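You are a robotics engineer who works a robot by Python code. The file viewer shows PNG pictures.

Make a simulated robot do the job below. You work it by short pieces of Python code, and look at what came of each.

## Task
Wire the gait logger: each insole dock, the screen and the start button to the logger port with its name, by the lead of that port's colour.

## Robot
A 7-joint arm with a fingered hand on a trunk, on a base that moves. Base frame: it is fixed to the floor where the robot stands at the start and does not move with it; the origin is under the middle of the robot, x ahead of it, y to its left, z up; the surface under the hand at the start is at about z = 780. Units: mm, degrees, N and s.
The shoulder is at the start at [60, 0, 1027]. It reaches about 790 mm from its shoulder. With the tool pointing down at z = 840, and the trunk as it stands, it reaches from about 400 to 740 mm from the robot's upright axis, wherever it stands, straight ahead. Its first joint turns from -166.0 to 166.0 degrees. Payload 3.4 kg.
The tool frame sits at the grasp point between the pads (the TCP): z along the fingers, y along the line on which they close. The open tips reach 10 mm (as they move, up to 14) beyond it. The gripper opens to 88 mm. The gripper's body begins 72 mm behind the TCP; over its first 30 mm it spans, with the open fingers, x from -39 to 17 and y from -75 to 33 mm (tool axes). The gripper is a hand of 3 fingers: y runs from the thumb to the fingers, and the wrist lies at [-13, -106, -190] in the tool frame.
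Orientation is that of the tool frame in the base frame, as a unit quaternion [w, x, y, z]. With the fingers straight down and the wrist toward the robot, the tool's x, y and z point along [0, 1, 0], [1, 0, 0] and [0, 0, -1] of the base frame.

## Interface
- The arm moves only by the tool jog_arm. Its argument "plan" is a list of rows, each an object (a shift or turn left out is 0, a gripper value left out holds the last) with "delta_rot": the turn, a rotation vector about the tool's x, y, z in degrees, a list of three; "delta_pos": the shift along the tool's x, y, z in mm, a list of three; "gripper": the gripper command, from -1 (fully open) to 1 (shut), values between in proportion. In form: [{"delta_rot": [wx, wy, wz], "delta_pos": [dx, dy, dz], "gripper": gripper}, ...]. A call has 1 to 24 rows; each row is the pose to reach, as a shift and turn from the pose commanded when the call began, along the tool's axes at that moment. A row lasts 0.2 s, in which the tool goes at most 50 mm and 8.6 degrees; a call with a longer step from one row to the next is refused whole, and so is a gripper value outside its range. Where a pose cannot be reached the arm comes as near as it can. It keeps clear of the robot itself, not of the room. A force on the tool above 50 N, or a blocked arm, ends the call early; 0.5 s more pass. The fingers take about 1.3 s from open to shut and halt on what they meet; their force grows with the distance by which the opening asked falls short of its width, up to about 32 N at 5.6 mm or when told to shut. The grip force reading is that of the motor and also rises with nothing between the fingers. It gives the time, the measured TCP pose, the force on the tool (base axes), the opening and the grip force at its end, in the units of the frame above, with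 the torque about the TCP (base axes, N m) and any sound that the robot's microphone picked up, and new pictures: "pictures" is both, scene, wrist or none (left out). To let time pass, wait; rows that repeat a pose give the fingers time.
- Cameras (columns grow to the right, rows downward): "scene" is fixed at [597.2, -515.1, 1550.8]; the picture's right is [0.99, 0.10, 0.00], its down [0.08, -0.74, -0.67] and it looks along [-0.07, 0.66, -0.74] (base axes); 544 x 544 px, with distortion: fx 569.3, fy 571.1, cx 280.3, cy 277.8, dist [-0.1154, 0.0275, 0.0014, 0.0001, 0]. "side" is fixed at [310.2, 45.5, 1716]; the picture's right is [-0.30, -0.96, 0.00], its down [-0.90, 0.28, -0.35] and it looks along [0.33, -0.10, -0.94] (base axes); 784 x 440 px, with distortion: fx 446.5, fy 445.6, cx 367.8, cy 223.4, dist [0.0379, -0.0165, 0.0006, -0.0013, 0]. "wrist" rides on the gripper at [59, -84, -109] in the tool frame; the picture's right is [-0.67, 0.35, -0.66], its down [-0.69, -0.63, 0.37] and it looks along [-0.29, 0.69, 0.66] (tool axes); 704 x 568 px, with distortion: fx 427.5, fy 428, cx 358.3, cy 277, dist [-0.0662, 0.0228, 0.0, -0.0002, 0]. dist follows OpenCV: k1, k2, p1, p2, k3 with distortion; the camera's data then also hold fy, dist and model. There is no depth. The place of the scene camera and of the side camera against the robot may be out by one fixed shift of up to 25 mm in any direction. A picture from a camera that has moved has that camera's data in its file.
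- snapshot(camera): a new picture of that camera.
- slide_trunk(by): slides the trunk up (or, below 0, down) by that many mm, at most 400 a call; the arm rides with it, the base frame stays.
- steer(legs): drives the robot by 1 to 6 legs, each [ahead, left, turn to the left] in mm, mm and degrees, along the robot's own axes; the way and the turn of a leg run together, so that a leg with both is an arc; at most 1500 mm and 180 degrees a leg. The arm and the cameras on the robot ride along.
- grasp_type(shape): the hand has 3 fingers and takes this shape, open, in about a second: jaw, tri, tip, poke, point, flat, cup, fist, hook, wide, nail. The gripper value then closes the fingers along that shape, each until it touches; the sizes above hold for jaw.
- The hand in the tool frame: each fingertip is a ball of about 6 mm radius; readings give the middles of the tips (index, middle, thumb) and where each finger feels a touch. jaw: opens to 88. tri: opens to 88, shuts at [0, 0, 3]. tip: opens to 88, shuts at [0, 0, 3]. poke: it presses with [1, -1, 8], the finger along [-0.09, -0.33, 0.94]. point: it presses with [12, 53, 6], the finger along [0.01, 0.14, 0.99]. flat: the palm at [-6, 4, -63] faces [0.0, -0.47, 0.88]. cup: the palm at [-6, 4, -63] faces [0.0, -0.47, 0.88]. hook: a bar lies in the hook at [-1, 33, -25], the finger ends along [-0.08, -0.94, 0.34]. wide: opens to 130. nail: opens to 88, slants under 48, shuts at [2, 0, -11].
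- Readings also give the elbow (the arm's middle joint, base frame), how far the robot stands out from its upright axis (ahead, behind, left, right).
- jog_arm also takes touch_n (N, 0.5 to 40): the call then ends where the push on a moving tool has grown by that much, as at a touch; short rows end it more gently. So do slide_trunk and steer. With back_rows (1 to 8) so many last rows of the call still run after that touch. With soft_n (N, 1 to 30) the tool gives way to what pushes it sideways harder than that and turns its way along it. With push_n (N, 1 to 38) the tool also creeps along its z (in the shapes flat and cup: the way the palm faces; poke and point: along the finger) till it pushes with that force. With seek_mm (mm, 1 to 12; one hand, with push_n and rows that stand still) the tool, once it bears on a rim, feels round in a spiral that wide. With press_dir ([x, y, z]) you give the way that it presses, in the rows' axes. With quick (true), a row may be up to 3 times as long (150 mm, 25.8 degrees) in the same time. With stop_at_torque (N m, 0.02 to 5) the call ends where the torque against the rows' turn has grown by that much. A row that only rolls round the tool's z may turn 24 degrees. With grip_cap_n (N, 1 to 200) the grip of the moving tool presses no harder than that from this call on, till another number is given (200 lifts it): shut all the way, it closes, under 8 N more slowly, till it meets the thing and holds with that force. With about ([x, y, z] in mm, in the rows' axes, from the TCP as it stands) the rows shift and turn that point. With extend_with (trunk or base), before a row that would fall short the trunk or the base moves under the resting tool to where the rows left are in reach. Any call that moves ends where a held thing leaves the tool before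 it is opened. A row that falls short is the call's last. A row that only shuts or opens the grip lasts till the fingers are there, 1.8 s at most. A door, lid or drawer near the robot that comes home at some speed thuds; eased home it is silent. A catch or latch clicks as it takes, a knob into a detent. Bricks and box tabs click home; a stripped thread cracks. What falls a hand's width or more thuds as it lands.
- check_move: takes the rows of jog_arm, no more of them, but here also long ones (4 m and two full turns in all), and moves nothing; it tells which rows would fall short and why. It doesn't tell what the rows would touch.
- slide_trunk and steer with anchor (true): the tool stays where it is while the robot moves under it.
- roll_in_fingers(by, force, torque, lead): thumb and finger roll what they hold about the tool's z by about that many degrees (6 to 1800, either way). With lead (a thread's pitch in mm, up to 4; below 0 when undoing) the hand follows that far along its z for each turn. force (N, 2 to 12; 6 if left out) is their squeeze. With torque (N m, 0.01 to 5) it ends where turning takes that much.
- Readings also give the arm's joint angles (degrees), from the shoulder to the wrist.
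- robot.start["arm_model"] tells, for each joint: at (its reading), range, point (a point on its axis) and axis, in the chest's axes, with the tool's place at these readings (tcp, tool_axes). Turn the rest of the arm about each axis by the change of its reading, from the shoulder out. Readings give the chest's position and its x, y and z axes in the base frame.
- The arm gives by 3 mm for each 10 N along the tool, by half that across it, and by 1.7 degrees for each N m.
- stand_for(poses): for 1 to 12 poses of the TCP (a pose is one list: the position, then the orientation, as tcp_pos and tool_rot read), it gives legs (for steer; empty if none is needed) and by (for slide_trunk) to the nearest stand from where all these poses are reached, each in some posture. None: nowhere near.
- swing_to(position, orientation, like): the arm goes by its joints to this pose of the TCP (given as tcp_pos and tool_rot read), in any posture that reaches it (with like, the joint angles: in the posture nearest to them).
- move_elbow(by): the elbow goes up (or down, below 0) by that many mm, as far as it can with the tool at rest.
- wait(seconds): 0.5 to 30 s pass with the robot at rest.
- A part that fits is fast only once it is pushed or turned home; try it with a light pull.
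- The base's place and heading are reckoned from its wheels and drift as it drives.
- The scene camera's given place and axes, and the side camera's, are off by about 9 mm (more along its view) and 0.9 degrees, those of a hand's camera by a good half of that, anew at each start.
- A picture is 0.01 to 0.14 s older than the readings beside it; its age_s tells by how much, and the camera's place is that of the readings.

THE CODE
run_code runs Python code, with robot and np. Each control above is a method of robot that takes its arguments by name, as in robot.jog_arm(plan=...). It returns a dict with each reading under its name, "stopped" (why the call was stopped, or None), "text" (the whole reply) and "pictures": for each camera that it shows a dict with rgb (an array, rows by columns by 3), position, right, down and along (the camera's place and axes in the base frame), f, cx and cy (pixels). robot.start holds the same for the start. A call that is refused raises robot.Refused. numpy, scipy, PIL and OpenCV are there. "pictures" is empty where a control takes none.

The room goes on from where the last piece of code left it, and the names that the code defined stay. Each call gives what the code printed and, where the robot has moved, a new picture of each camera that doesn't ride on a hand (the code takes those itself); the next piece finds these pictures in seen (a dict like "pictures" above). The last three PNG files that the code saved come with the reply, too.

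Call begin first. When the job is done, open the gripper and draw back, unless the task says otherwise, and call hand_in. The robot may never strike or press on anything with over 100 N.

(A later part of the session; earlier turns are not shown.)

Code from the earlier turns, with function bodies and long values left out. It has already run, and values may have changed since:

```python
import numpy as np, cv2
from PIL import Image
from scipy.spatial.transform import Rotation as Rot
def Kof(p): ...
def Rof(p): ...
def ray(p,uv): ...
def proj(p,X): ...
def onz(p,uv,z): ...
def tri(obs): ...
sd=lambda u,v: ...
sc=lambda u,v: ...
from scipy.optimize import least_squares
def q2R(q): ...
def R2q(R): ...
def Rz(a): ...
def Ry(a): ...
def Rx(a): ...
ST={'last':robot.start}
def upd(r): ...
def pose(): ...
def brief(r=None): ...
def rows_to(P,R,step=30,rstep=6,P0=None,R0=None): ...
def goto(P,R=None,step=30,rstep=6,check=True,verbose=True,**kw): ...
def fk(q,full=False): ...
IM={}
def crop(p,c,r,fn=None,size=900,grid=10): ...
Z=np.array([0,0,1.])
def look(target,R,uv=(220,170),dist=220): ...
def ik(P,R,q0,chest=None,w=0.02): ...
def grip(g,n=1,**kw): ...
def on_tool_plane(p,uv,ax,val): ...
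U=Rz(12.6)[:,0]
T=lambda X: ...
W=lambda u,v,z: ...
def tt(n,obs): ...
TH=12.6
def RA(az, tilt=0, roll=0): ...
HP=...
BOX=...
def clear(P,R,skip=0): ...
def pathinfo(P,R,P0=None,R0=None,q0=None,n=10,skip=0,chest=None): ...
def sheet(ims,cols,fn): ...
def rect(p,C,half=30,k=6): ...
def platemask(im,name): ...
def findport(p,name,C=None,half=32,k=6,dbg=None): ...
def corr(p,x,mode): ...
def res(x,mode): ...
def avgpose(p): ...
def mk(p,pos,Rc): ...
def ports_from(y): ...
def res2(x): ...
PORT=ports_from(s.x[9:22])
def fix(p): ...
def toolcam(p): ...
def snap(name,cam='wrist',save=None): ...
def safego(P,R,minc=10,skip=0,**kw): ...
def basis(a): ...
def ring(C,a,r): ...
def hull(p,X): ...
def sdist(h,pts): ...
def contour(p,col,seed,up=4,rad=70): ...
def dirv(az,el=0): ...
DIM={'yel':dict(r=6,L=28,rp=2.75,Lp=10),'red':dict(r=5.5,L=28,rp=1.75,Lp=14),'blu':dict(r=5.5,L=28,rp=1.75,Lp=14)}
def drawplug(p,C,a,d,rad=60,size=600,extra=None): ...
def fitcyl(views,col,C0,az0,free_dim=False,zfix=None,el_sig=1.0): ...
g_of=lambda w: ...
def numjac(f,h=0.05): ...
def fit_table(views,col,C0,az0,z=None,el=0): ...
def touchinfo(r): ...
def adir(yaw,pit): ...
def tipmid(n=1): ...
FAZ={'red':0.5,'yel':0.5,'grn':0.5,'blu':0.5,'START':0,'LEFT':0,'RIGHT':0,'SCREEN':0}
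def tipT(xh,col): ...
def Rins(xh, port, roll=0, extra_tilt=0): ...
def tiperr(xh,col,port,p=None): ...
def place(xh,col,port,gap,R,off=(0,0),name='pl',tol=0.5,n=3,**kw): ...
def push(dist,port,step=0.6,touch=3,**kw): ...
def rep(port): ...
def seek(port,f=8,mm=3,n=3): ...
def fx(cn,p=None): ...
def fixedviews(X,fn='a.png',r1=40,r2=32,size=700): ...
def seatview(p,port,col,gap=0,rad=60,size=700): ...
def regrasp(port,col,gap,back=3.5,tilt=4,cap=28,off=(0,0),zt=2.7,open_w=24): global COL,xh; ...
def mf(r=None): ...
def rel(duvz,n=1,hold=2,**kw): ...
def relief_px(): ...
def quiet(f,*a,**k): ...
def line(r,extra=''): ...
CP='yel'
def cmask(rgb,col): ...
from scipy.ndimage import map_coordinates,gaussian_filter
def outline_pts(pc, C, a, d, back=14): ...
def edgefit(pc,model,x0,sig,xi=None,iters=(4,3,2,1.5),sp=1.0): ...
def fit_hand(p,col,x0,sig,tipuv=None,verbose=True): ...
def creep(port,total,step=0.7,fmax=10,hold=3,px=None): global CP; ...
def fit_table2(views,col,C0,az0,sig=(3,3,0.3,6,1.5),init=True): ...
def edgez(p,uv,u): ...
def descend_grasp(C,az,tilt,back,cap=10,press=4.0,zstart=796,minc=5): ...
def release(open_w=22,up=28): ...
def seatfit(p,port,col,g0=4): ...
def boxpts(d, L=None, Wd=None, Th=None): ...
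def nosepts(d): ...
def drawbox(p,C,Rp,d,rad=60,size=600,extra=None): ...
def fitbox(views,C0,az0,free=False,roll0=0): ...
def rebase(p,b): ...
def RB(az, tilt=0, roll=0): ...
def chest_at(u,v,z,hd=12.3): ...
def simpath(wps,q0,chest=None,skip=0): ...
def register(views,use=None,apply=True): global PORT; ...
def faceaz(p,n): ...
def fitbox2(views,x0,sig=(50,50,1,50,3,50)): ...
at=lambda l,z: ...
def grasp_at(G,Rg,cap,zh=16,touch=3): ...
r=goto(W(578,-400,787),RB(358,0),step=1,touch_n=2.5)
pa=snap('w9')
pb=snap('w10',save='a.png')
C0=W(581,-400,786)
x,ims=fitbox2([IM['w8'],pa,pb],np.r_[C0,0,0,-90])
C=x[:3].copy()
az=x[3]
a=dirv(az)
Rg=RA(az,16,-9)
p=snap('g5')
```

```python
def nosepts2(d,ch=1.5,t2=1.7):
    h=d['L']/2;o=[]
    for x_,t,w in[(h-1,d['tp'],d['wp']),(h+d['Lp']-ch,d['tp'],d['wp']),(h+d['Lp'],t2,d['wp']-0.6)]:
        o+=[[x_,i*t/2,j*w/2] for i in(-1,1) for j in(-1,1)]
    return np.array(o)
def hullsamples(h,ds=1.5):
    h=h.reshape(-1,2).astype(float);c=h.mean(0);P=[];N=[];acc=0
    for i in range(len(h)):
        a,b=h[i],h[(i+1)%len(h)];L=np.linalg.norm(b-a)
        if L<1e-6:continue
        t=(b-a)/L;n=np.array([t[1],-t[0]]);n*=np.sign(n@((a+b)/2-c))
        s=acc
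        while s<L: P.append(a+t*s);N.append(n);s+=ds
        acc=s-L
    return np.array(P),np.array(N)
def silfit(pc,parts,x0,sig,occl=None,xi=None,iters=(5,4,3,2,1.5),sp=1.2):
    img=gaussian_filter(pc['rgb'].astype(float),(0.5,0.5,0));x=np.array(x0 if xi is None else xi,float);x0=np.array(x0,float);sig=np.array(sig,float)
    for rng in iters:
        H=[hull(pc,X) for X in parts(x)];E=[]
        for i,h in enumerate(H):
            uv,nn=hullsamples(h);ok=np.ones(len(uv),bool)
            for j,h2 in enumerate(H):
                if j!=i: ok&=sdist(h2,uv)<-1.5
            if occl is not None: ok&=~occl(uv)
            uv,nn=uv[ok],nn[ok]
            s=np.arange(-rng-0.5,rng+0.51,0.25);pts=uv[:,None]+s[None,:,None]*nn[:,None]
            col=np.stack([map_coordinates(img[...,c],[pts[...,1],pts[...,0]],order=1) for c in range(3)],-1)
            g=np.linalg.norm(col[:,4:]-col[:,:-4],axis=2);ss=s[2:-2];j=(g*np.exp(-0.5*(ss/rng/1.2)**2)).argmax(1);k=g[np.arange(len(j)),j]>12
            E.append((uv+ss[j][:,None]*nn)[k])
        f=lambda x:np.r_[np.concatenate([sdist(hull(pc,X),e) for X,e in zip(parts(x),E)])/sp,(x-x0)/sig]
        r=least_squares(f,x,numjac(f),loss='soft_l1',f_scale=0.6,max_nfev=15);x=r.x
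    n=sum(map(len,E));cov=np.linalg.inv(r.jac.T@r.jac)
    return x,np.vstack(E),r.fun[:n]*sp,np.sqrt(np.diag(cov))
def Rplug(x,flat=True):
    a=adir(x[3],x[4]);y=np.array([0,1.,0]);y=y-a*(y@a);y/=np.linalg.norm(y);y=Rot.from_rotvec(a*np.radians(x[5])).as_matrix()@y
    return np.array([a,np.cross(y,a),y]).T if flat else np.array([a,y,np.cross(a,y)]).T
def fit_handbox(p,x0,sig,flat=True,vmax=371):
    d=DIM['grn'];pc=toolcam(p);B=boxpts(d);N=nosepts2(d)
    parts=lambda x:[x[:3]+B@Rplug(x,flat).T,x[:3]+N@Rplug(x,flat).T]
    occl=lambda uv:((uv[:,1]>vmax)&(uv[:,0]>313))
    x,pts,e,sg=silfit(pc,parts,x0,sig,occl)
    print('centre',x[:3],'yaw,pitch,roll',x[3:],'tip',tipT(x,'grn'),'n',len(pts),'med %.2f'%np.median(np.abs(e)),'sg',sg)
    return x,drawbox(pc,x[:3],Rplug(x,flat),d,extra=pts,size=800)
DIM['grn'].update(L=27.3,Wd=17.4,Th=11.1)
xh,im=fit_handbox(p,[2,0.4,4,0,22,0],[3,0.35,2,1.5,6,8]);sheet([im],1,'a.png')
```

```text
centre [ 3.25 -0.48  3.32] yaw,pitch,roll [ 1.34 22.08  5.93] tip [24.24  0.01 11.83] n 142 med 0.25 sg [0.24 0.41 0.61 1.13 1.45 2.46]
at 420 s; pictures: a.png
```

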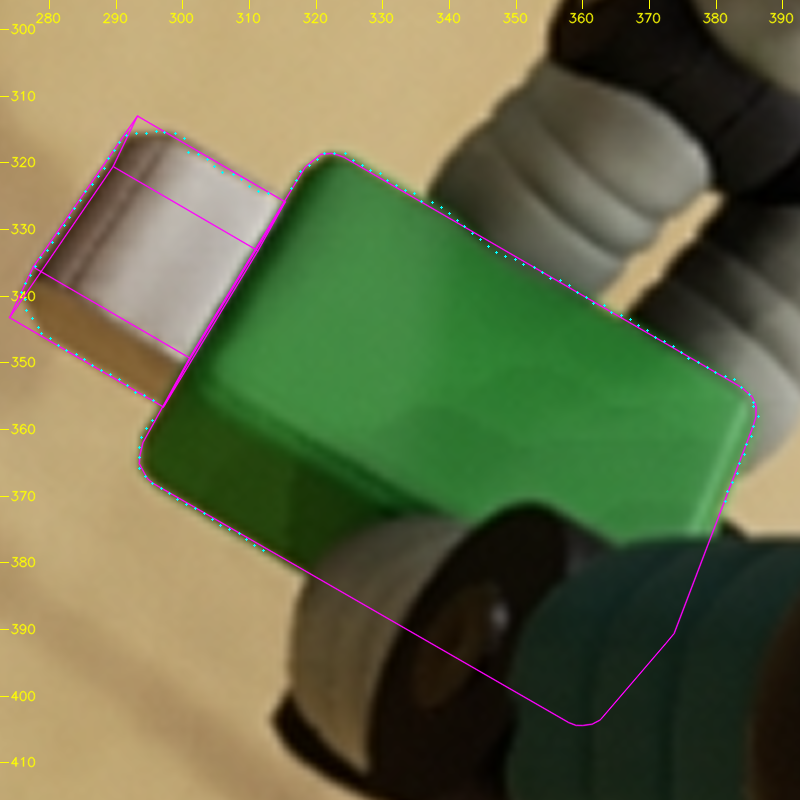

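```python
def nose_edges(pc,C,Rp,d):
    # profile across the blade, as angles seen from the camera about the plug axis -> offsets in mm
    a=Rp[:,0];cam=np.array(pc['position']);prof=[]
    s=np.arange(-9,9.01,0.05)
    for t in np.arange(2.0,6.1,0.5):
        X=C+a*(d['L']/2+t);w=cam-X;w-=a*(w@a);D=np.linalg.norm(w);w/=D;n=np.cross(a,w)
        uv=proj(pc,X+s[:,None]*n);prof.append(np.stack([map_coordinates(pc['rgb'][...,c].astype(float),[uv[:,1],uv[:,0]],order=3) for c in range(3)],-1))
    pr=np.mean(prof,0);g=np.linalg.norm(np.gradient(gaussian_filter(pr,(2,0)),axis=0),axis=1)
    from scipy.signal import find_peaks
    pk,_=find_peaks(g,height=0.5,distance=10)
    cor=[(C+a*(d['L']/2+4)+Rp[:,1]*i*d['tp']/2+Rp[:,2]*j*d['wp']/2) for i in(-1,1) for j in(-1,1)]
    X=C+a*(d['L']/2+4);mod=sorted([round(float(((c-X)@n)*D/(D-(c-X)@w)),2) for c in cor])
    print(' edges',[(round(s[i],2),round(g[i],1)) for i in pk]);print(' model',mod,'view angle from wide normal %.1f'%np.degrees(np.arctan2(abs(w@Rp[:,2]),abs(w@Rp[:,1]))))
d=DIM['grn']
nose_edges(toolcam(p),xh[:3],Rplug(xh),d)
xu,im=fit_handbox(IM['g3'],[1.5,-0.5,3.5,0,10,0],[3,0.35,2,1.5,6,0.5],flat=False,vmax=365)
nose_edges(toolcam(IM['g3']),xu[:3],Rplug(xu,False),d)
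xg,_=fitbox([(IM['gb'],(235,398))],W(663,89.3,788.85),55);nose_edges(IM['gb'],xg[:3],Rz(TH+xg[3]),d)
xg,_=fitbox([(IM['y_b'],(250,218))],W(663,89.3,788.85),55);nose_edges(IM['y_b'],xg[:3],Rz(TH+xg[3]),d)
sheet([im],1,'a.png')
```

```text
edges [(np.float64(-6.1), np.float64(10.4)), (np.float64(-4.9), np.float64(0.6)), (np.float64(-3.6), np.float64(8.4)), (np.float64(5.25), np.float64(0.9)), (np.float64(5.8), np.float64(8.2)), (np.float64(6.3), np.float64(5.9))]
 model [-6.16, -3.35, 3.11, 5.99] view angle from wide normal 39.2
centre [ 1.49 -0.65  1.98] yaw,pitch,roll [2.26 9.5  0.8 ] tip [23.82  0.23  5.72] n 104 med 0.22 sg [0.23 0.44 0.58 0.99 1.22 1.2 ]
 edges [(np.float64(-8.4), np.float64(0.5)), (np.float64(-7.6), np.float64(0.7)), (np.float64(-6.5), np.float64(1.5)), (np.float64(-5.95), np.float64(1.0)), (np.float64(-4.7), np.float64(0.8)), (np.float64(2.25), np.float64(3.7)), (np.float64(5.5), np.float64(5.9))]
 model [-5.21, -1.63, 1.77, 5.48] view angle from wide normal 54.1
[663.89  88.48 788.7 ] [54.45  0.06  3.01]
 edges [(np.float64(-8.65), np.float64(1.2)), (np.float64(-7.9), np.float64(1.7)), (np.float64(-6.9), np.float64(2.0)), (np.float64(-6.05), np.float64(1.0)), (np.float64(-5.1), np.float64(0.7)), (np.float64(-4.2), np.float64(3.2)), (np.float64(-3.15), np.float64(1.3)), (np.float64(-1.5), np.float64(1.1)), (np.float64(-0.7), np.float64(0.8)), (np.float64(0.15), np.float64(4.7)), (np.float64(1.35), np.float64(9.9)), (np.float64(2.65), np.float64(4.7)), (np.float64(4.2), np.float64(7.1)), (np.float64(8.1), np.float64(1.9))]
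 model [-4.18, -0.09, 0.1, 4.39] view angle from wide normal 68.6
[665.59  87.75 788.71] [54.48  0.02  0.1 ]
 edges [(np.float64(-8.8), np.float64(1.0)), (np.float64(-6.25), np.float64(3.0)), (np.float64(-4.85), np.float64(0.6)), (np.float64(-4.0), np.float64(0.6)), (np.float64(-3.35), np.float64(0.6)), (np.float64(-2.55), np.float64(0.6)), (np.float64(-1.0), np.float64(0.5)), (np.float64(1.85), np.float64(1.0)), (np.float64(4.35), np.float64(1.3)), (np.float64(5.4), np.float64(1.5)), (np.float64(6.5), np.float64(0.6)), (np.float64(8.1), np.float64(0.6))]
 model [-5.65, -2.34, 2.46, 5.78] view angle from wide normal 47.5
at 420 s; pictures: a.png
```

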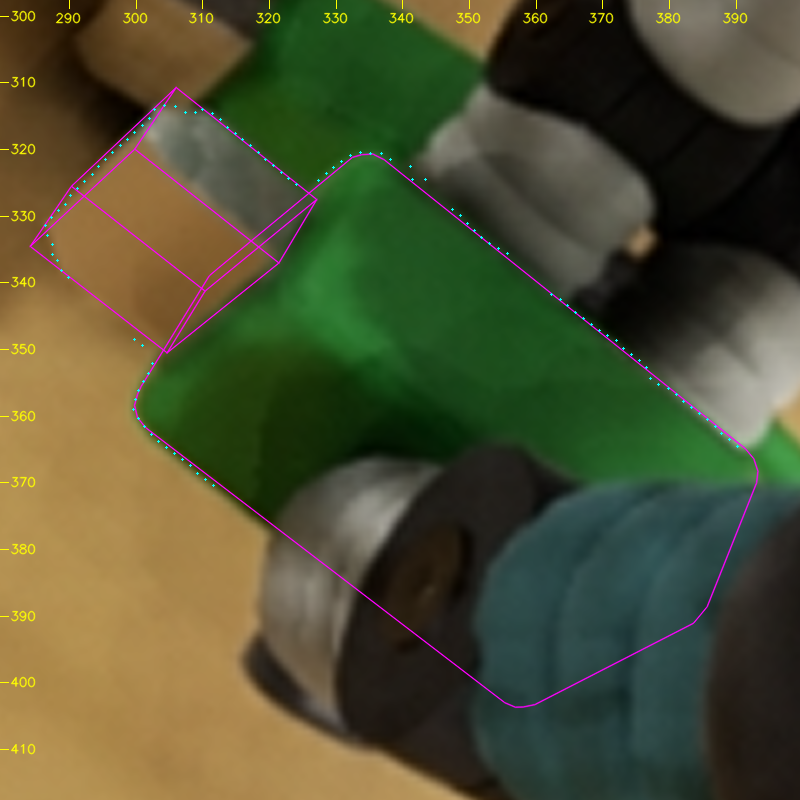

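```python
DIM['grn'].update(tp=4.2)
def Rbox(xh,port,flat=True):
    n=dirv(FAZ[port]);rt=np.cross(n,Z)   # right
    Rw=np.array([n,np.cross(rt,n),rt]).T if flat else np.array([n,-Z,np.cross(n,-Z)]).T
    return Rw@Rplug(xh,flat).T
xh,im=fit_handbox(p,[2,0.3,4,0,22,3.5],[3,0.25,2,1.0,6,0.3])
COL='grn';Ri=Rbox(xh,'SCREEN');print(Rot.from_matrix(RA(0.6,22).T@Ri).as_rotvec(degrees=True))
BOX[7]=('screen',(735,800),(-572,-444),(780,970));HP[13]=((64,-88,-114),17)
Pf=PORT['SCREEN']+dirv(0.6)*5-Ri@tipT(xh,'grn');print(T(Pf),clear(Pf,Ri),pathinfo(Pf,Ri))
safego(Pf-U*90+Z*10,Ri,step=20)
p=place(xh,'grn','SCREEN',40,Ri,n=1);Image.fromarray(p['rgb']).save('a.png')
f=findport(p,'SCREEN');print(f and T(f['X'])-T(PORT['SCREEN']))
x2,im=fit_handbox(p,[2,0.3,4,0,22,3.5],[3,0.25,2,1.0,6,0.3]);nose_edges(toolcam(p),x2[:3],Rplug(x2),DIM['grn']);brief()
```

```text
centre [ 3.06 -0.23  3.73] yaw,pitch,roll [ 1.09 21.54  3.51] tip [24.13  0.17 12.04] n 142 med 0.25 sg [0.18 0.32 0.42 1.02 1.42 0.3 ]
[-2.88 -0.48 -2.24]
[ 712.62 -510.37  827.48] (np.float64(9.3), 'screen', 0) (array([ 24.86,  53.51,  -1.4 ,  73.97, 118.11, -28.82, -60.51]), np.float64(0.0), (np.float64(9.3), 'screen', 0))
t 421.7 tcp [719.5, -360.8, 837.9] F [0.3, -0.1, -0.7] T [0.0, -0.03, -0.01] w 12.7 ff 12.6 q [19.2, 38.5, -14.5, 100.7, 101.7, -16.2, -40.6]  
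   err 1.6 mm 0.3 deg
  tip off (u,v,z) [-0.63 -2.19  0.63] rot off 0.3
[-0.   -0.75 -0.35]
centre [ 3.09 -0.34  3.86] yaw,pitch,roll [ 1.21 21.23  3.5 ] tip [24.2   0.11 12.06] n 142 med 0.25 sg [0.18 0.32 0.42 1.02 1.43 0.3 ]
 edges [(np.float64(-8.8), np.float64(0.8)), (np.float64(-6.9), np.float64(0.6)), (np.float64(-6.15), np.float64(9.9)), (np.float64(-5.45), np.float64(0.7)), (np.float64(-3.5), np.float64(10.1)), (np.float64(-1.75), np.float64(0.7)), (np.float64(0.65), np.float64(0.6)), (np.float64(3.95), np.float64(0.8)), (np.float64(5.2), np.float64(1.3)), (np.float64(5.8), np.float64(10.9)), (np.float64(6.3), np.float64(6.0))]
 model [-6.14, -3.68, 3.43, 5.99] view angle from wide normal 36.7
t 423.1 tcp [761.7, -354.8, 828.2] F [0.0, -0.1, -0.4] T [0.03, 0.02, 0.0] w 12.7 ff 11.9 q [24.0, 45.9, -6.2, 87.8, 111.6, -22.3, -52.3]
at 423 s; pictures: scene, side, a.png
```

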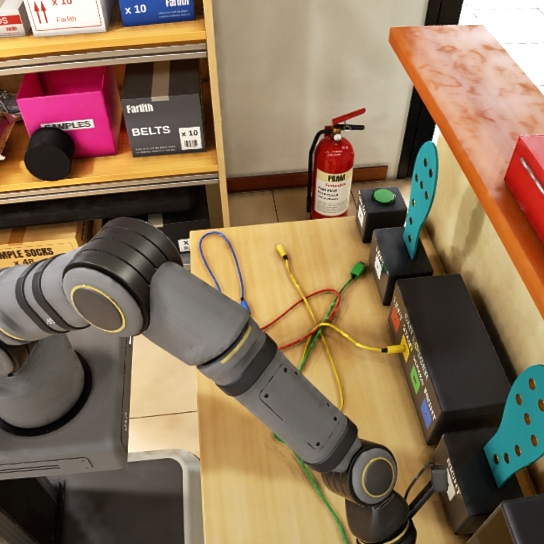

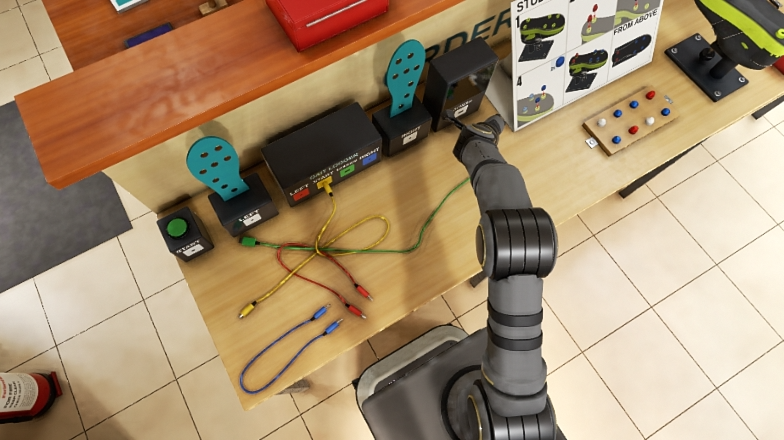

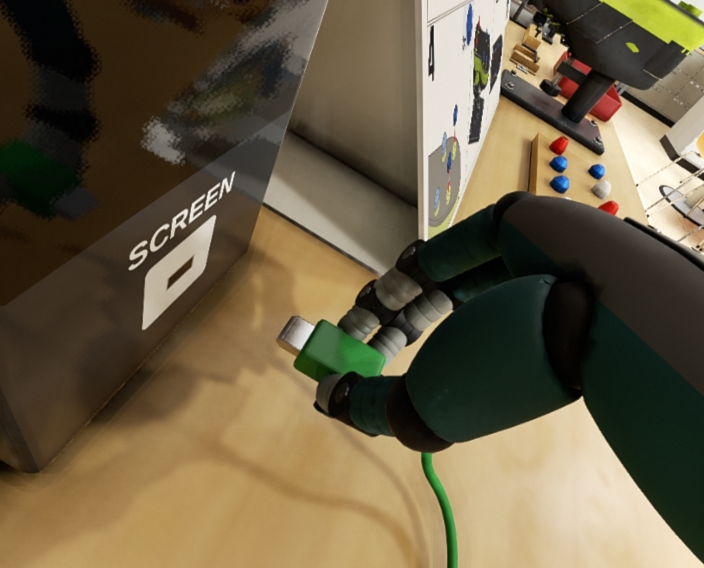

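```python
p=place(xh,'grn','SCREEN',14,Ri,step=10,n=2,off=(-0.3,-0.15));i0=crop(p,(300,330),80,None,size=700)
p=place(xh,'grn','SCREEN',3,Ri,step=4,tol=0.4,off=(-0.3,-0.15));i1=crop(p,(300,330),80,None,size=700)
r=creep('SCREEN',11,fmax=5)
p=snap('i');i2=crop(p,(300,330),80,None,size=700);sheet([i0,i1,i2],3,'a.png')
```

```text
tip off (u,v,z) [ 0.84  0.75 -0.75] rot off 0.2
  tip off (u,v,z) [0.35 0.02 0.07] rot off 0.2
  tip off (u,v,z) [ 0.15 -0.56 -1.82] rot off 0.2
  tip off (u,v,z) [0.59 0.13 1.48] rot off 0.3
  tip off (u,v,z) [0.6  0.14 1.33] rot off 0.3
tip [-2.46 -1.2  -0.68] F [-0.21 -0.08 -0.26] w 12.4  
tip [-0.67 -0.99 -1.48] F [-0.06 -0.08  0.  ] w 12.4  
tip [ 1.    0.07 -0.38] F [-0.56  0.07 -0.09] w 13.0  
tip [ 0.76 -1.   -0.18] F [-0.16  0.01 -0.43] w 13.1  
tip [ 0.69 -1.29 -0.68] F [-0.3  -0.18  0.2 ] w 13.1  
tip [ 0.52 -0.23 -0.58] F [-1.21  0.57  0.37] w 13.2  
tip [ 0.91 -0.32 -0.48] F [-2.14  0.12  0.36] w 13.2  
tip [ 2.85 -0.34  0.72] F [-2.67  0.2   0.33] w 13.1  
tip [ 3.88 -0.78 -0.68] F [-3.72  0.42  0.83] w 13.1  
tip [ 3.86 -0.88 -0.58] F [-3.    0.62  0.27] w 13.1  
tip [ 4.17 -0.48 -0.48] F [-4.52  0.28  0.57] w 13.3  
tip [ 3.11 -1.07 -1.18] F [-6.07  0.48  0.98] w 13.3
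at 438 s; pictures: scene, side
```

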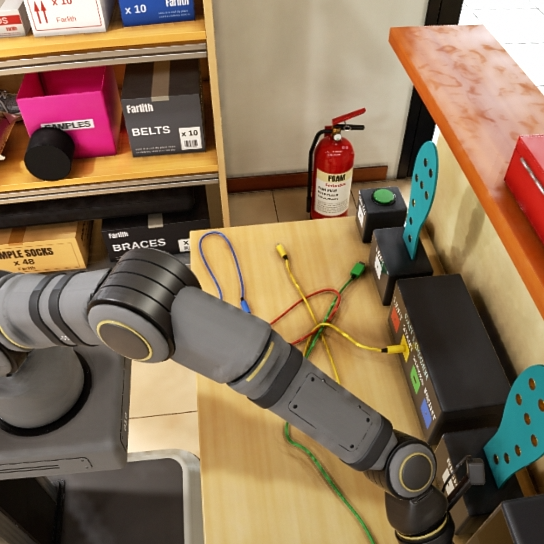

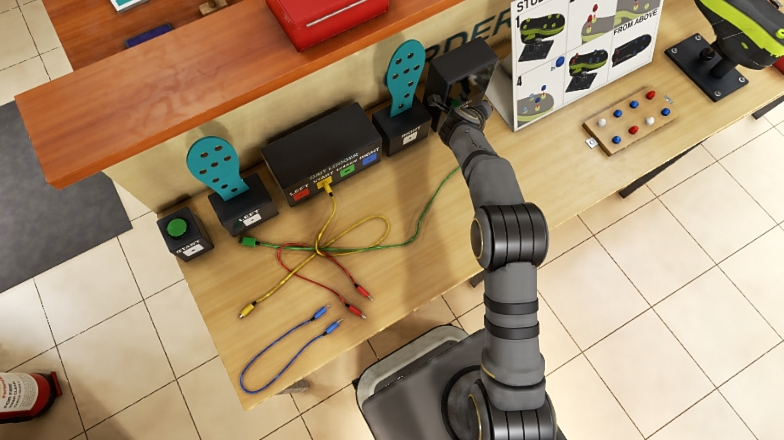

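```python
sheet([cv2.resize(i,(560,560)) for i in (i0,i1,i2)],3,'b.png')
```

```text
at 438 s; pictures: b.png
```

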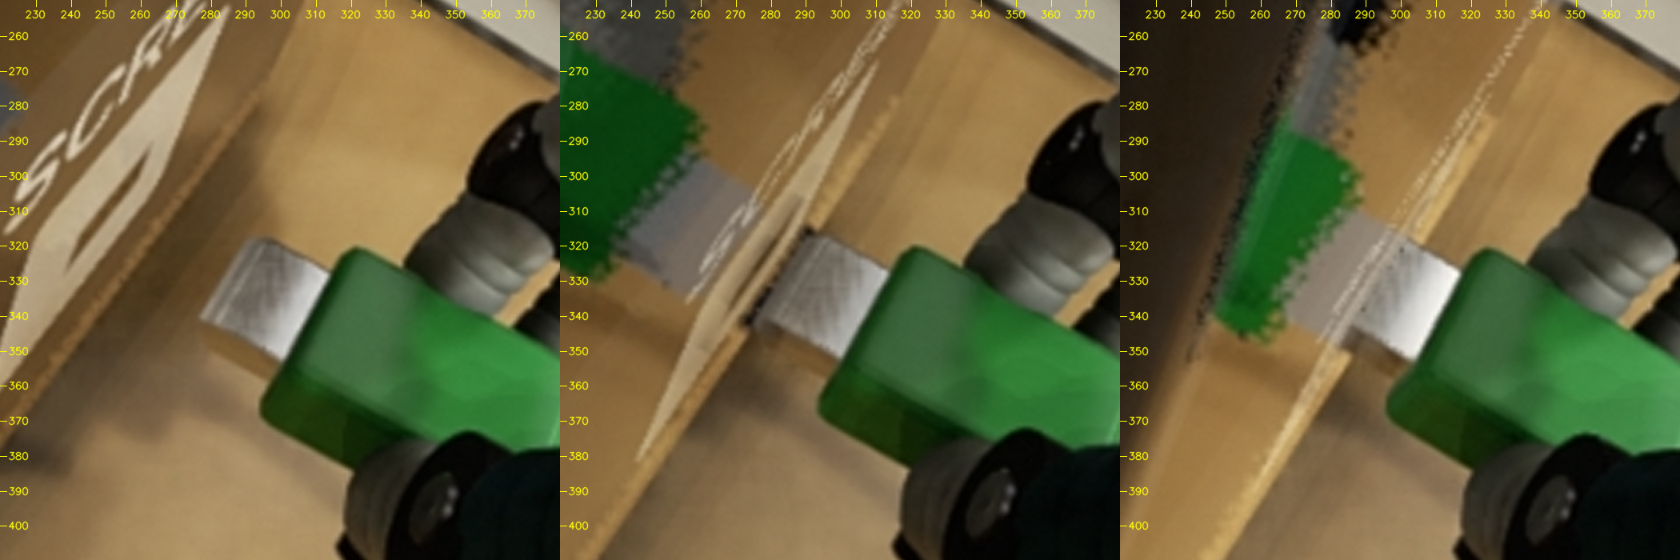

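```python
grip(1,grip_cap_n=17)
r=creep('SCREEN',4,fmax=8.0)
def pulltest(port,fp=2.0,n=10):
    global CP;CP=port
    for i in range(n):
        f=mf()[0];step=-min(2.0,max(0.7,(fp-f)*0.4))
        r=quiet(rel,(step,0,0),n=1,hold=3);line(r)
        if r['stopped'] or mf(r)[0]>fp or tiperr(xh,COL,port)[0]<0.5:break
    return mf(r)[0]>fp
ok=pulltest('SCREEN');print(ok)
p=snap('i');crop(p,(300,330),80,'a.png',size=700)
```

```text
grip 1 w 13.5 ff 17.0 [[4.3, 11.8, 2.7], [-9.9, 13.1, 3.0], [-1.2, -11.8, 1.7]] F [-5.5, -1.0, 0.4] 
tip [4.18 0.08 0.12] F [-5.46  0.94  0.61] w 13.4  
tip [ 5.07 -0.89 -0.43] F [-7.02  1.2   0.68] w 13.4  
tip [ 5.29 -0.89 -0.53] F [-7.63  0.58  0.95] w 13.4  
tip [ 5.91 -2.26  0.17] F [-9.57  0.52  1.01] w 13.5  
tip [ 6.    0.05 -1.02] F [-6.66  0.04  0.98] w 13.5  
tip [ 4.06 -2.19 -0.33] F [-2.76  0.68  0.89] w 13.6  
tip [ 3.66  0.16 -0.03] F [-0.41  0.86  0.75] w 13.6  
tip [ 2.92 -0.4  -0.23] F [0.63 2.17 0.09] w 13.5  
tip [ 1.25 -0.17 -0.07] F [ 0.4   0.93 -0.01] w 13.5  
tip [ 1.27 -0.08 -0.07] F [-0.25  0.31  0.31] w 13.5  
tip [-0.39 -0.63  0.03] F [ 0.25 -0.16 -0.27] w 13.5  
False
at 448 s; pictures: scene, side, a.png
```

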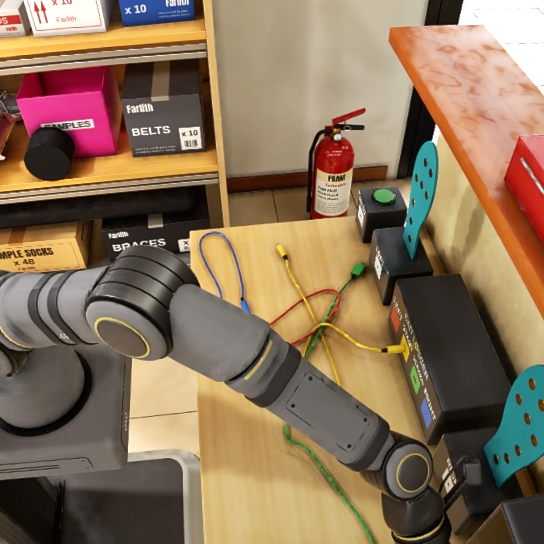

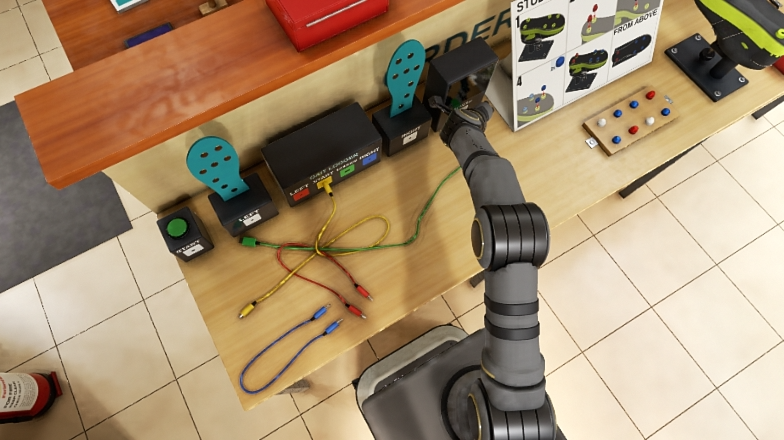

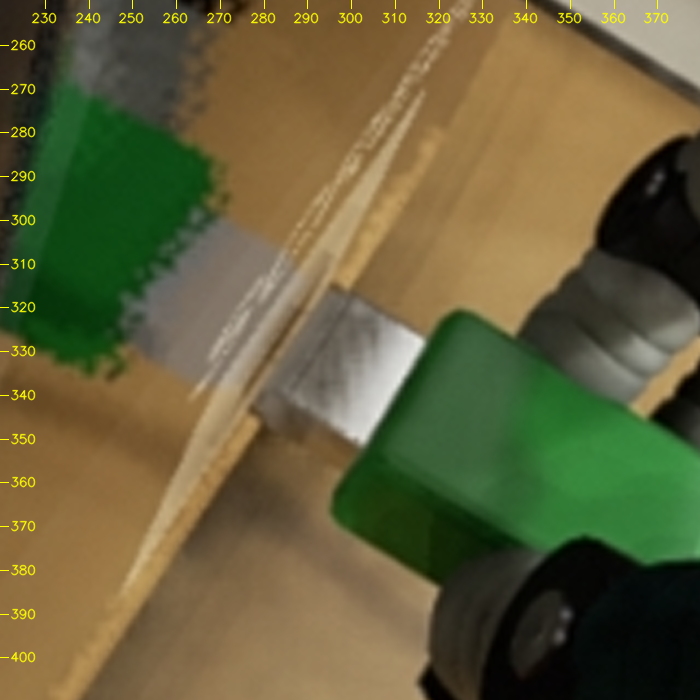

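```python
def creep2(port,total,step=0.8,fmax=10,hold=3,gain=0.3,pics=None,stopdepth=None):
    global CP;CP=port;done=0;lat=np.zeros(2)
    while done<total:
        d=T(dirv(FAZ[port]))*step+np.r_[0,lat];r=quiet(rel,tuple(d),n=1,hold=hold);done+=step;line(r)
        f=mf(r);lat=np.clip(np.sign(f[1:])*np.maximum(np.abs(f[1:])-0.35,0)*gain,-0.4,0.4)
        if pics is not None:
            p=snap('i');im=crop(p,(310,340),60,None,size=330,grid=0);cv2.putText(im,'%.0f N'%-f[0],(5,25),0,0.8,(255,255,255),2);pics.append(im)
        if r['stopped'] or f[0]<-fmax or (stopdepth and tiperr(xh,COL,port)[0]>stopdepth):break
    return r
grip(1,grip_cap_n=26)
rel((2.5,0.3,0.3),n=3,hold=2)
pics=[];r=creep2('SCREEN',15,step=1.0,fmax=14.5,pics=pics);sheet(pics[-12:],4,'a.png')
```

```text
grip 1 w 12.7 ff 25.5 [[6.4, 12.1, 3.0], [-7.9, 12.7, 2.7], [-1.3, -12.1, 1.9]] F [0.7, -0.8, -0.4] 
[2.5 0.3 0.3] tcp [ 710.98 -509.05  827.5 ] F [-0.97  0.3  -0.18] T [-0.01  0.02 -0.01] w 9.4 
    touch: [-, [-6.2, 12.3, 7.6], [3.0, -3.7, 5.4]]
tip [ 2.89 -1.17 -0.7 ] F [ 0.1  -0.04 -0.14] w 6.6  
tip [ 4.38  0.44 -0.9 ] F [ 0.19 -0.23 -0.48] w 6.2  
tip [ 5.94  0.09 -1.7 ] F [ 0.07 -0.18 -0.24] w 6.2  
tip [ 7.11 -0.17  0.8 ] F [ 0.03 -0.03 -0.05] w 6.2  
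tip [8.94 0.24 0.1 ] F [ 0.06 -0.44  0.2 ] w 6.2  
tip [ 8.97 -0.56 -1.03] F [-0.2   0.13  0.03] w 6.2  
tip [10.81  0.28  0.2 ] F [-0.37  0.   -0.05] w 6.2  
tip [10.2   0.33  0.11] F [-0.9  -0.02 -0.09] w 6.2  
tip [10.71  0.3   0.  ] F [-1.85  0.15  0.06] w 6.2  
tip [12.05 -0.59 -0.39] F [-1.53  0.04 -0.06] w 6.2  
tip [13.21  0.48 -1.79] F [-1.37  0.29  0.25] w 6.2  
tip [14.01  0.4  -0.59] F [-1.84 -0.12  0.4 ] w 6.2  
tip [15.17  0.55 -1.59] F [-1.7   0.61  0.57] w 6.2  
tip [15.47  0.07  1.05] F [-2.09  0.25  0.11] w 6.2  
tip [16.66  0.82 -0.55] F [-2.22 -0.17  0.16] w 6.2
at 465 s; pictures: scene, side, a.png
```

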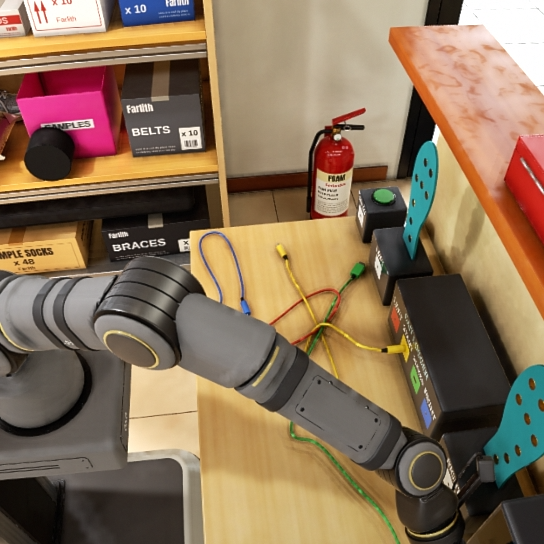

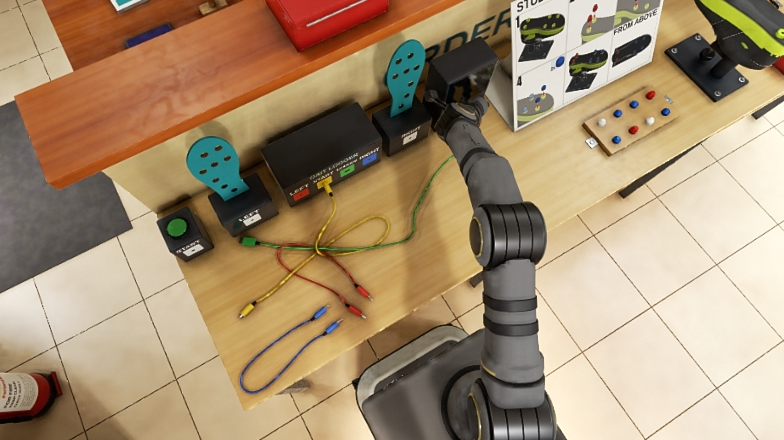

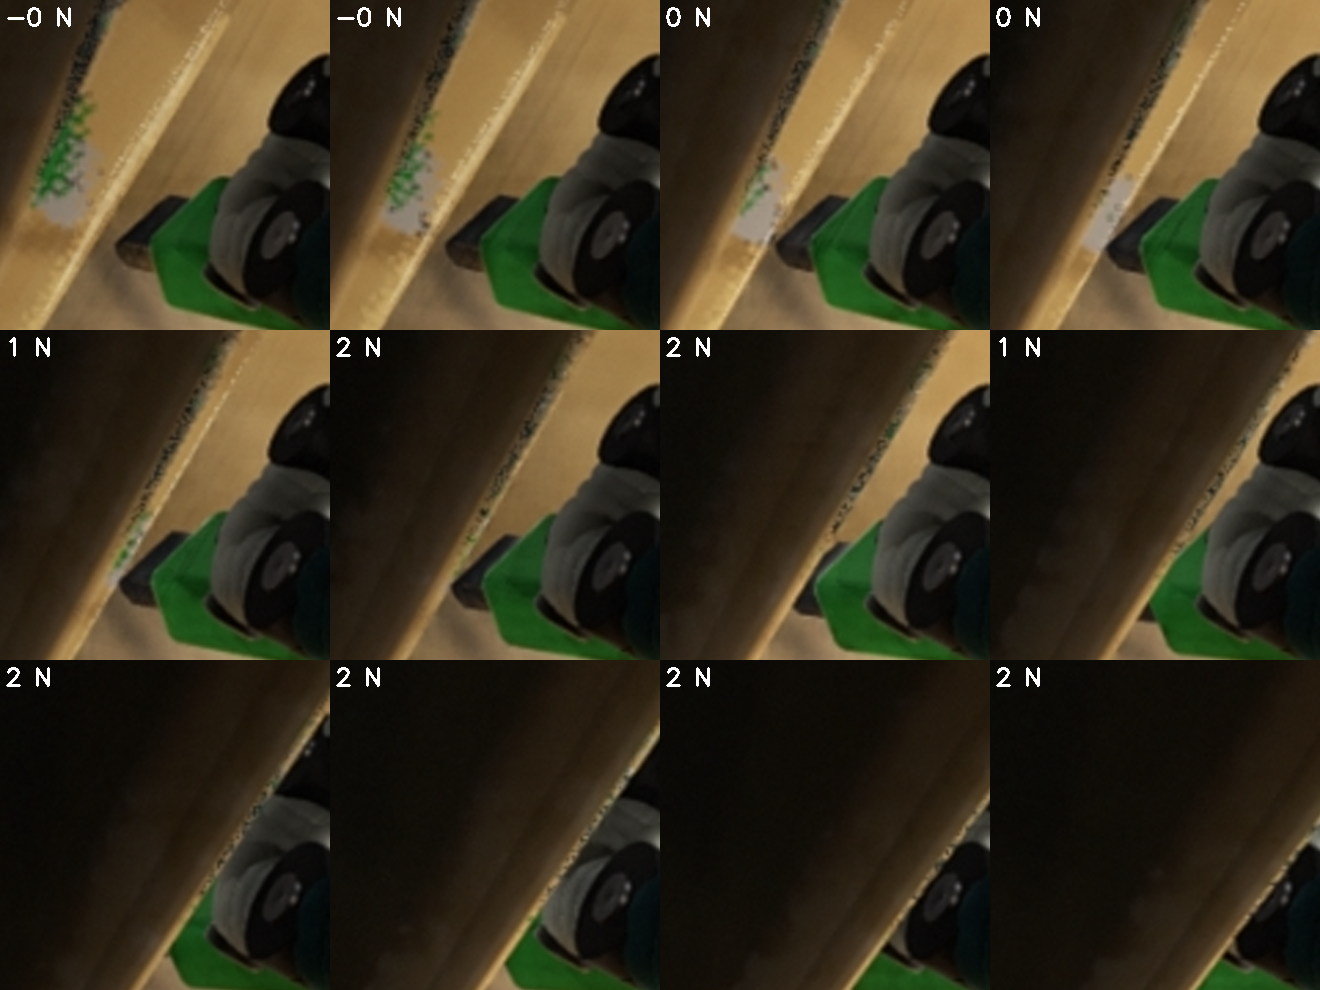

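```python
rel((-20,0,0),n=5,hold=0,grip_cap_n=10)
p=snap('i',save='a.png')
R=RA(0,15)
goto(W(600,-450,820),R,step=12)
p=snap('i');crop(p,(340,370),90,'b.png',size=700)
r=goto(W(600,-450,796),R,step=1.5,touch_n=2);touchinfo(r)
p=snap('i');crop(p,(340,370),90,'c.png',size=700)
```

```text
[-20   0   0] tcp [ 705.86 -509.96  826.4 ] F [ 0.43  0.11 -0.6 ] T [0.04 0.02 0.01] w 3.9 
    touch: [-, [-9.2, 10.1, 4.7], [-2.4, -6.0, 6.9]]
t 469.7 tcp [682.1, -308.4, 821.2] F [-0.5, -0.3, -0.5] T [0.01, 0.0, 0.03] w 3.2 ff 10.2 q [19.3, 34.2, -6.3, 107.7, 109.9, -26.1, -47.2]  
   err 2.0 mm 0.3 deg
t 473.4 tcp [684.2, -308.0, 805.4] F [-0.1, 0.1, -0.3] T [0.02, -0.02, 0.0] w 3.2 ff 10.1 q [18.3, 36.6, -7.4, 107.2, 107.4, -25.0, -43.5] STOP: stopped in row 12: the force on the tool changed by as much as was asked; the commanded pose now lies on the row's line, as far along as the tool got
   err 9.4 mm 0.3 deg
    touch: [-, [-8.7, 9.4, 5.8], [-1.7, -5.7, 6.9]]
at 473 s; pictures: scene, side, a.png, b.png, c.png
```

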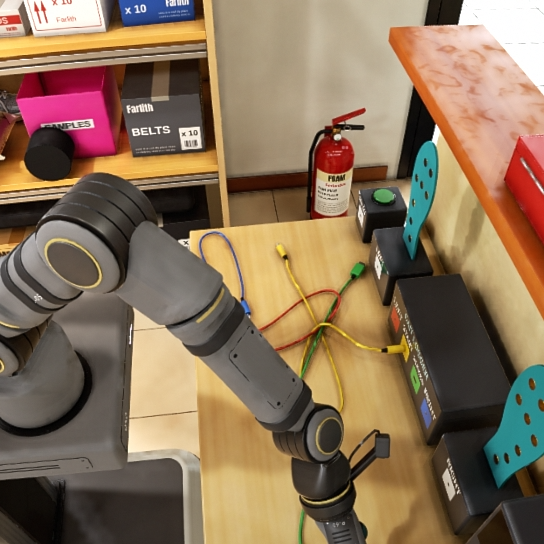

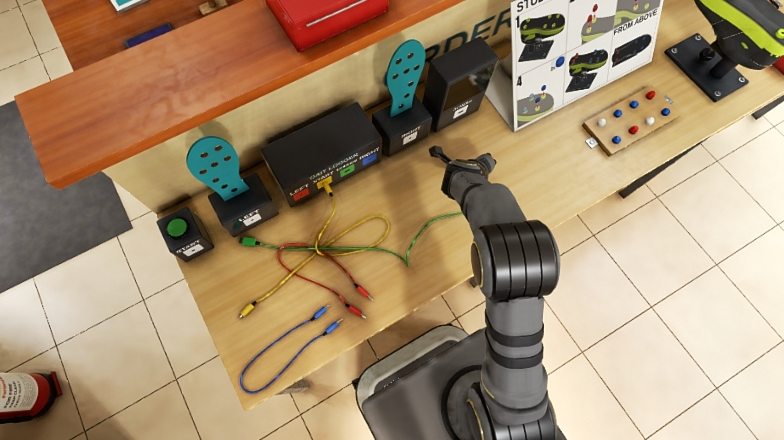

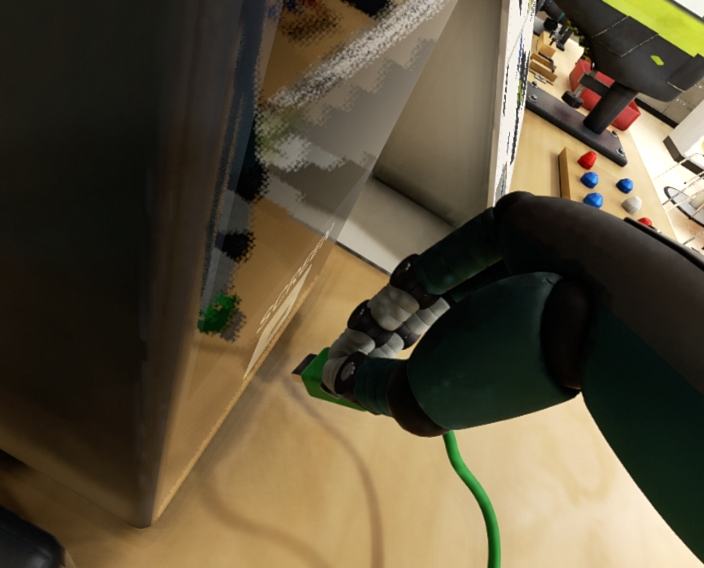

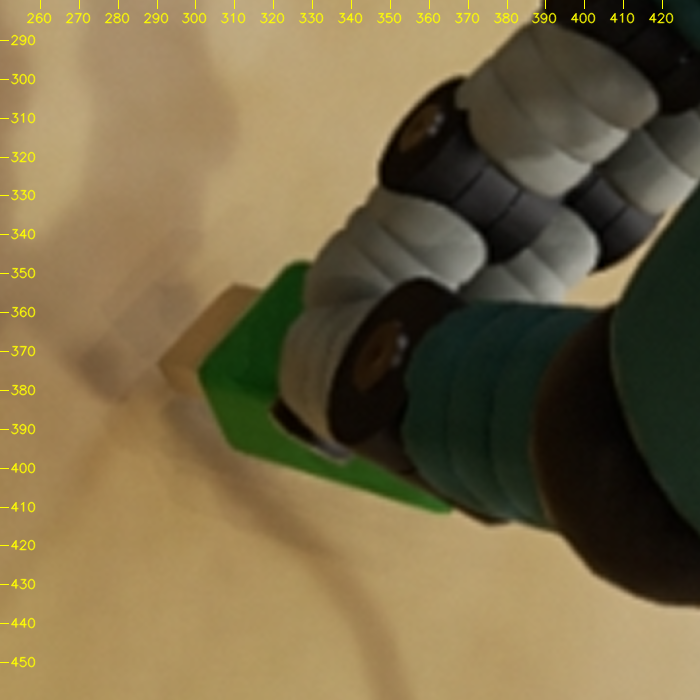

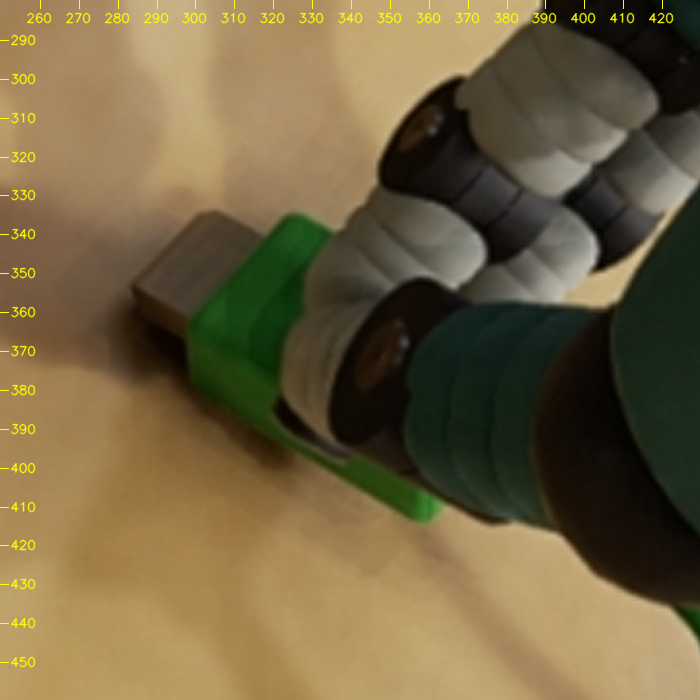

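```python
grip(g_of(18));grip(g_of(30))
rel((-10,0,35),n=5,hold=0)
pa=snap('w11',save='a.png')
safego(W(600,-480,850),RA(45,10));pb=snap('w12')
safego(W(600,-490,860),RA(90,5));pc_=snap('w13')
m=cmask(pa['rgb'],'grn');m=cv2.morphologyEx(m,cv2.MORPH_OPEN,np.ones((21,21),np.uint8));m[:250]=0;yy,xx=np.nonzero(m);C0=onz(pa,(xx.mean(),yy.mean()),789);print(T(C0))
best=[]
for r0 in(-90,-45,0,45):
    x,ims=fitbox2([pa,pb,pc_],np.r_[C0,0,0,r0]);best.append((x,ims))
sheet([cv2.resize(i,(450,450)) for i in best[0][1]+best[2][1]],3,'b.png')
```

```text
grip 0.59 w 18.3 ff 0.0 [[5.1, 15.1, 3.0], [-9.5, 15.1, 3.5], [-0.1, -15.8, 2.3]] F [-0.4, -0.1, 0.1] 
grip 0.32 w 29.8 ff 0.0 [[4.9, 21.4, 2.3], [-9.1, 21.5, 2.9], [-1.0, -21.4, 1.0]] F [-0.8, 0.1, -0.4] 
[-10   0  35] tcp [ 591.17 -450.    841.3 ] F [-0.5   0.52 -0.8 ] T [-0.05  0.01 -0.01] w 30.4 
t 479.1 tcp [689.0, -339.2, 849.7] F [0.0, -0.3, 0.1] T [0.0, 0.03, -0.01] w 30.5 ff 0.1 q [67.2, 35.4, 33.1, 104.7, 120.6, -11.8, -122.1]  
   err 2.1 mm 0.3 deg
REFUSED [  97.48   86.74   90.99   96.09   90.    -53.02 -172.  ] 27.5 (np.float64(59.4), 'table', 1)
Traceback (most recent call last):
  File "code84", line 6, in <module>
    safego(W(600,-490,860),RA(90,5));pc_=snap('w13')
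    ~~~~~~^^^^^^^^^^^^^^^^^^^^^^^^^^
  File "code19", line 4, in safego
    if c[0]<minc or e>3: print('REFUSED',q,e,c);raise RuntimeError('path')
                                                ^^^^^^^^^^^^^^^^^^^^^^^^^^
RuntimeError: path
at 479 s; pictures: scene, side, a.png
```

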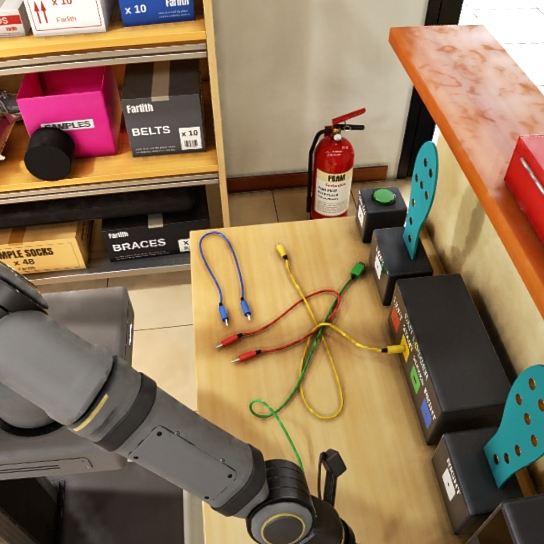

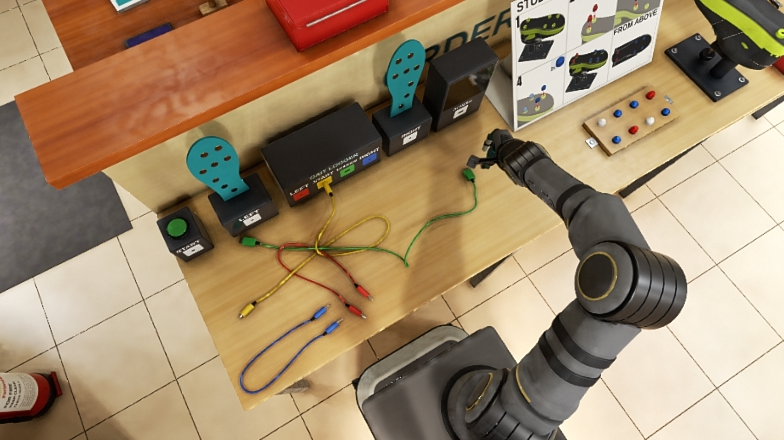

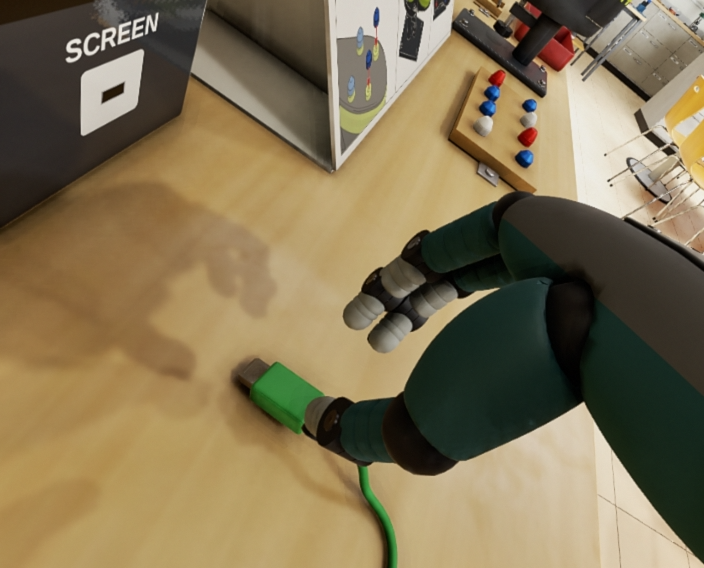

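```python
safego(W(570,-440,830),RA(5,15));pc_=snap('w13')
C0=onz(pa,(287,398),789);print(T(C0))
x,ims=fitbox2([pa,pb,pc_],np.r_[C0,0,-10,-90])
def fitbox3(views,x0):
    d=DIM['grn'];B=boxpts(d);N=nosepts2(d);RP=lambda x:Rz(TH+x[3])@Ry(-x[4])@Rx(x[5]);out=[];ims=[]
    cons=[contour(p,'grn',proj(p,x0[:3])) for p in views];x0=np.array(x0,float)
    def f(x):
        X=x[:3]+B@RP(x).T;nu=x[6:].reshape(-1,3)
        return np.r_[np.concatenate([(sdist(hull(p,X+n),c)+0.3)/1.5 for p,c,n in zip(views,cons,nu)]),(min(X[:,2].min(),(x[:3]+N@RP(x).T)[:,2].min())-780.2)/0.3,nu.ravel()/0.45]
    s=least_squares(f,np.r_[x0,np.zeros(3*len(views))],numjac(f),loss='cauchy',f_scale=0.6,max_nfev=25);x=s.x
    print(T(x[:3]),x[3:6],'cost %.1f'%s.cost);return x[:6],[drawbox(p,x[:3]+n,RP(x),d,extra=c,size=520) for p,c,n in zip(views,cons,x[6:].reshape(-1,3))]
x,ims=fitbox3([pa,pb,pc_],x);sheet(ims,3,'b.png')
```

```text
t 481.0 tcp [651.1, -303.6, 829.5] F [1.0, 1.1, -0.4] T [0.02, -0.01, 0.0] w 30.5 ff 0.0 q [3.2, 29.5, -25.7, 117.5, 110.7, -14.5, -47.6]  
   err 1.9 mm 0.2 deg
[ 597.37 -452.47  789.  ]
[ 597.62 -451.38  790.72] [-12.26 -15.37 -89.27] cost 116.2
[ 597.64 -451.56  790.16] [-12.48 -16.04 -90.25] cost 43.5
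at 481 s; pictures: scene, side, b.png
```

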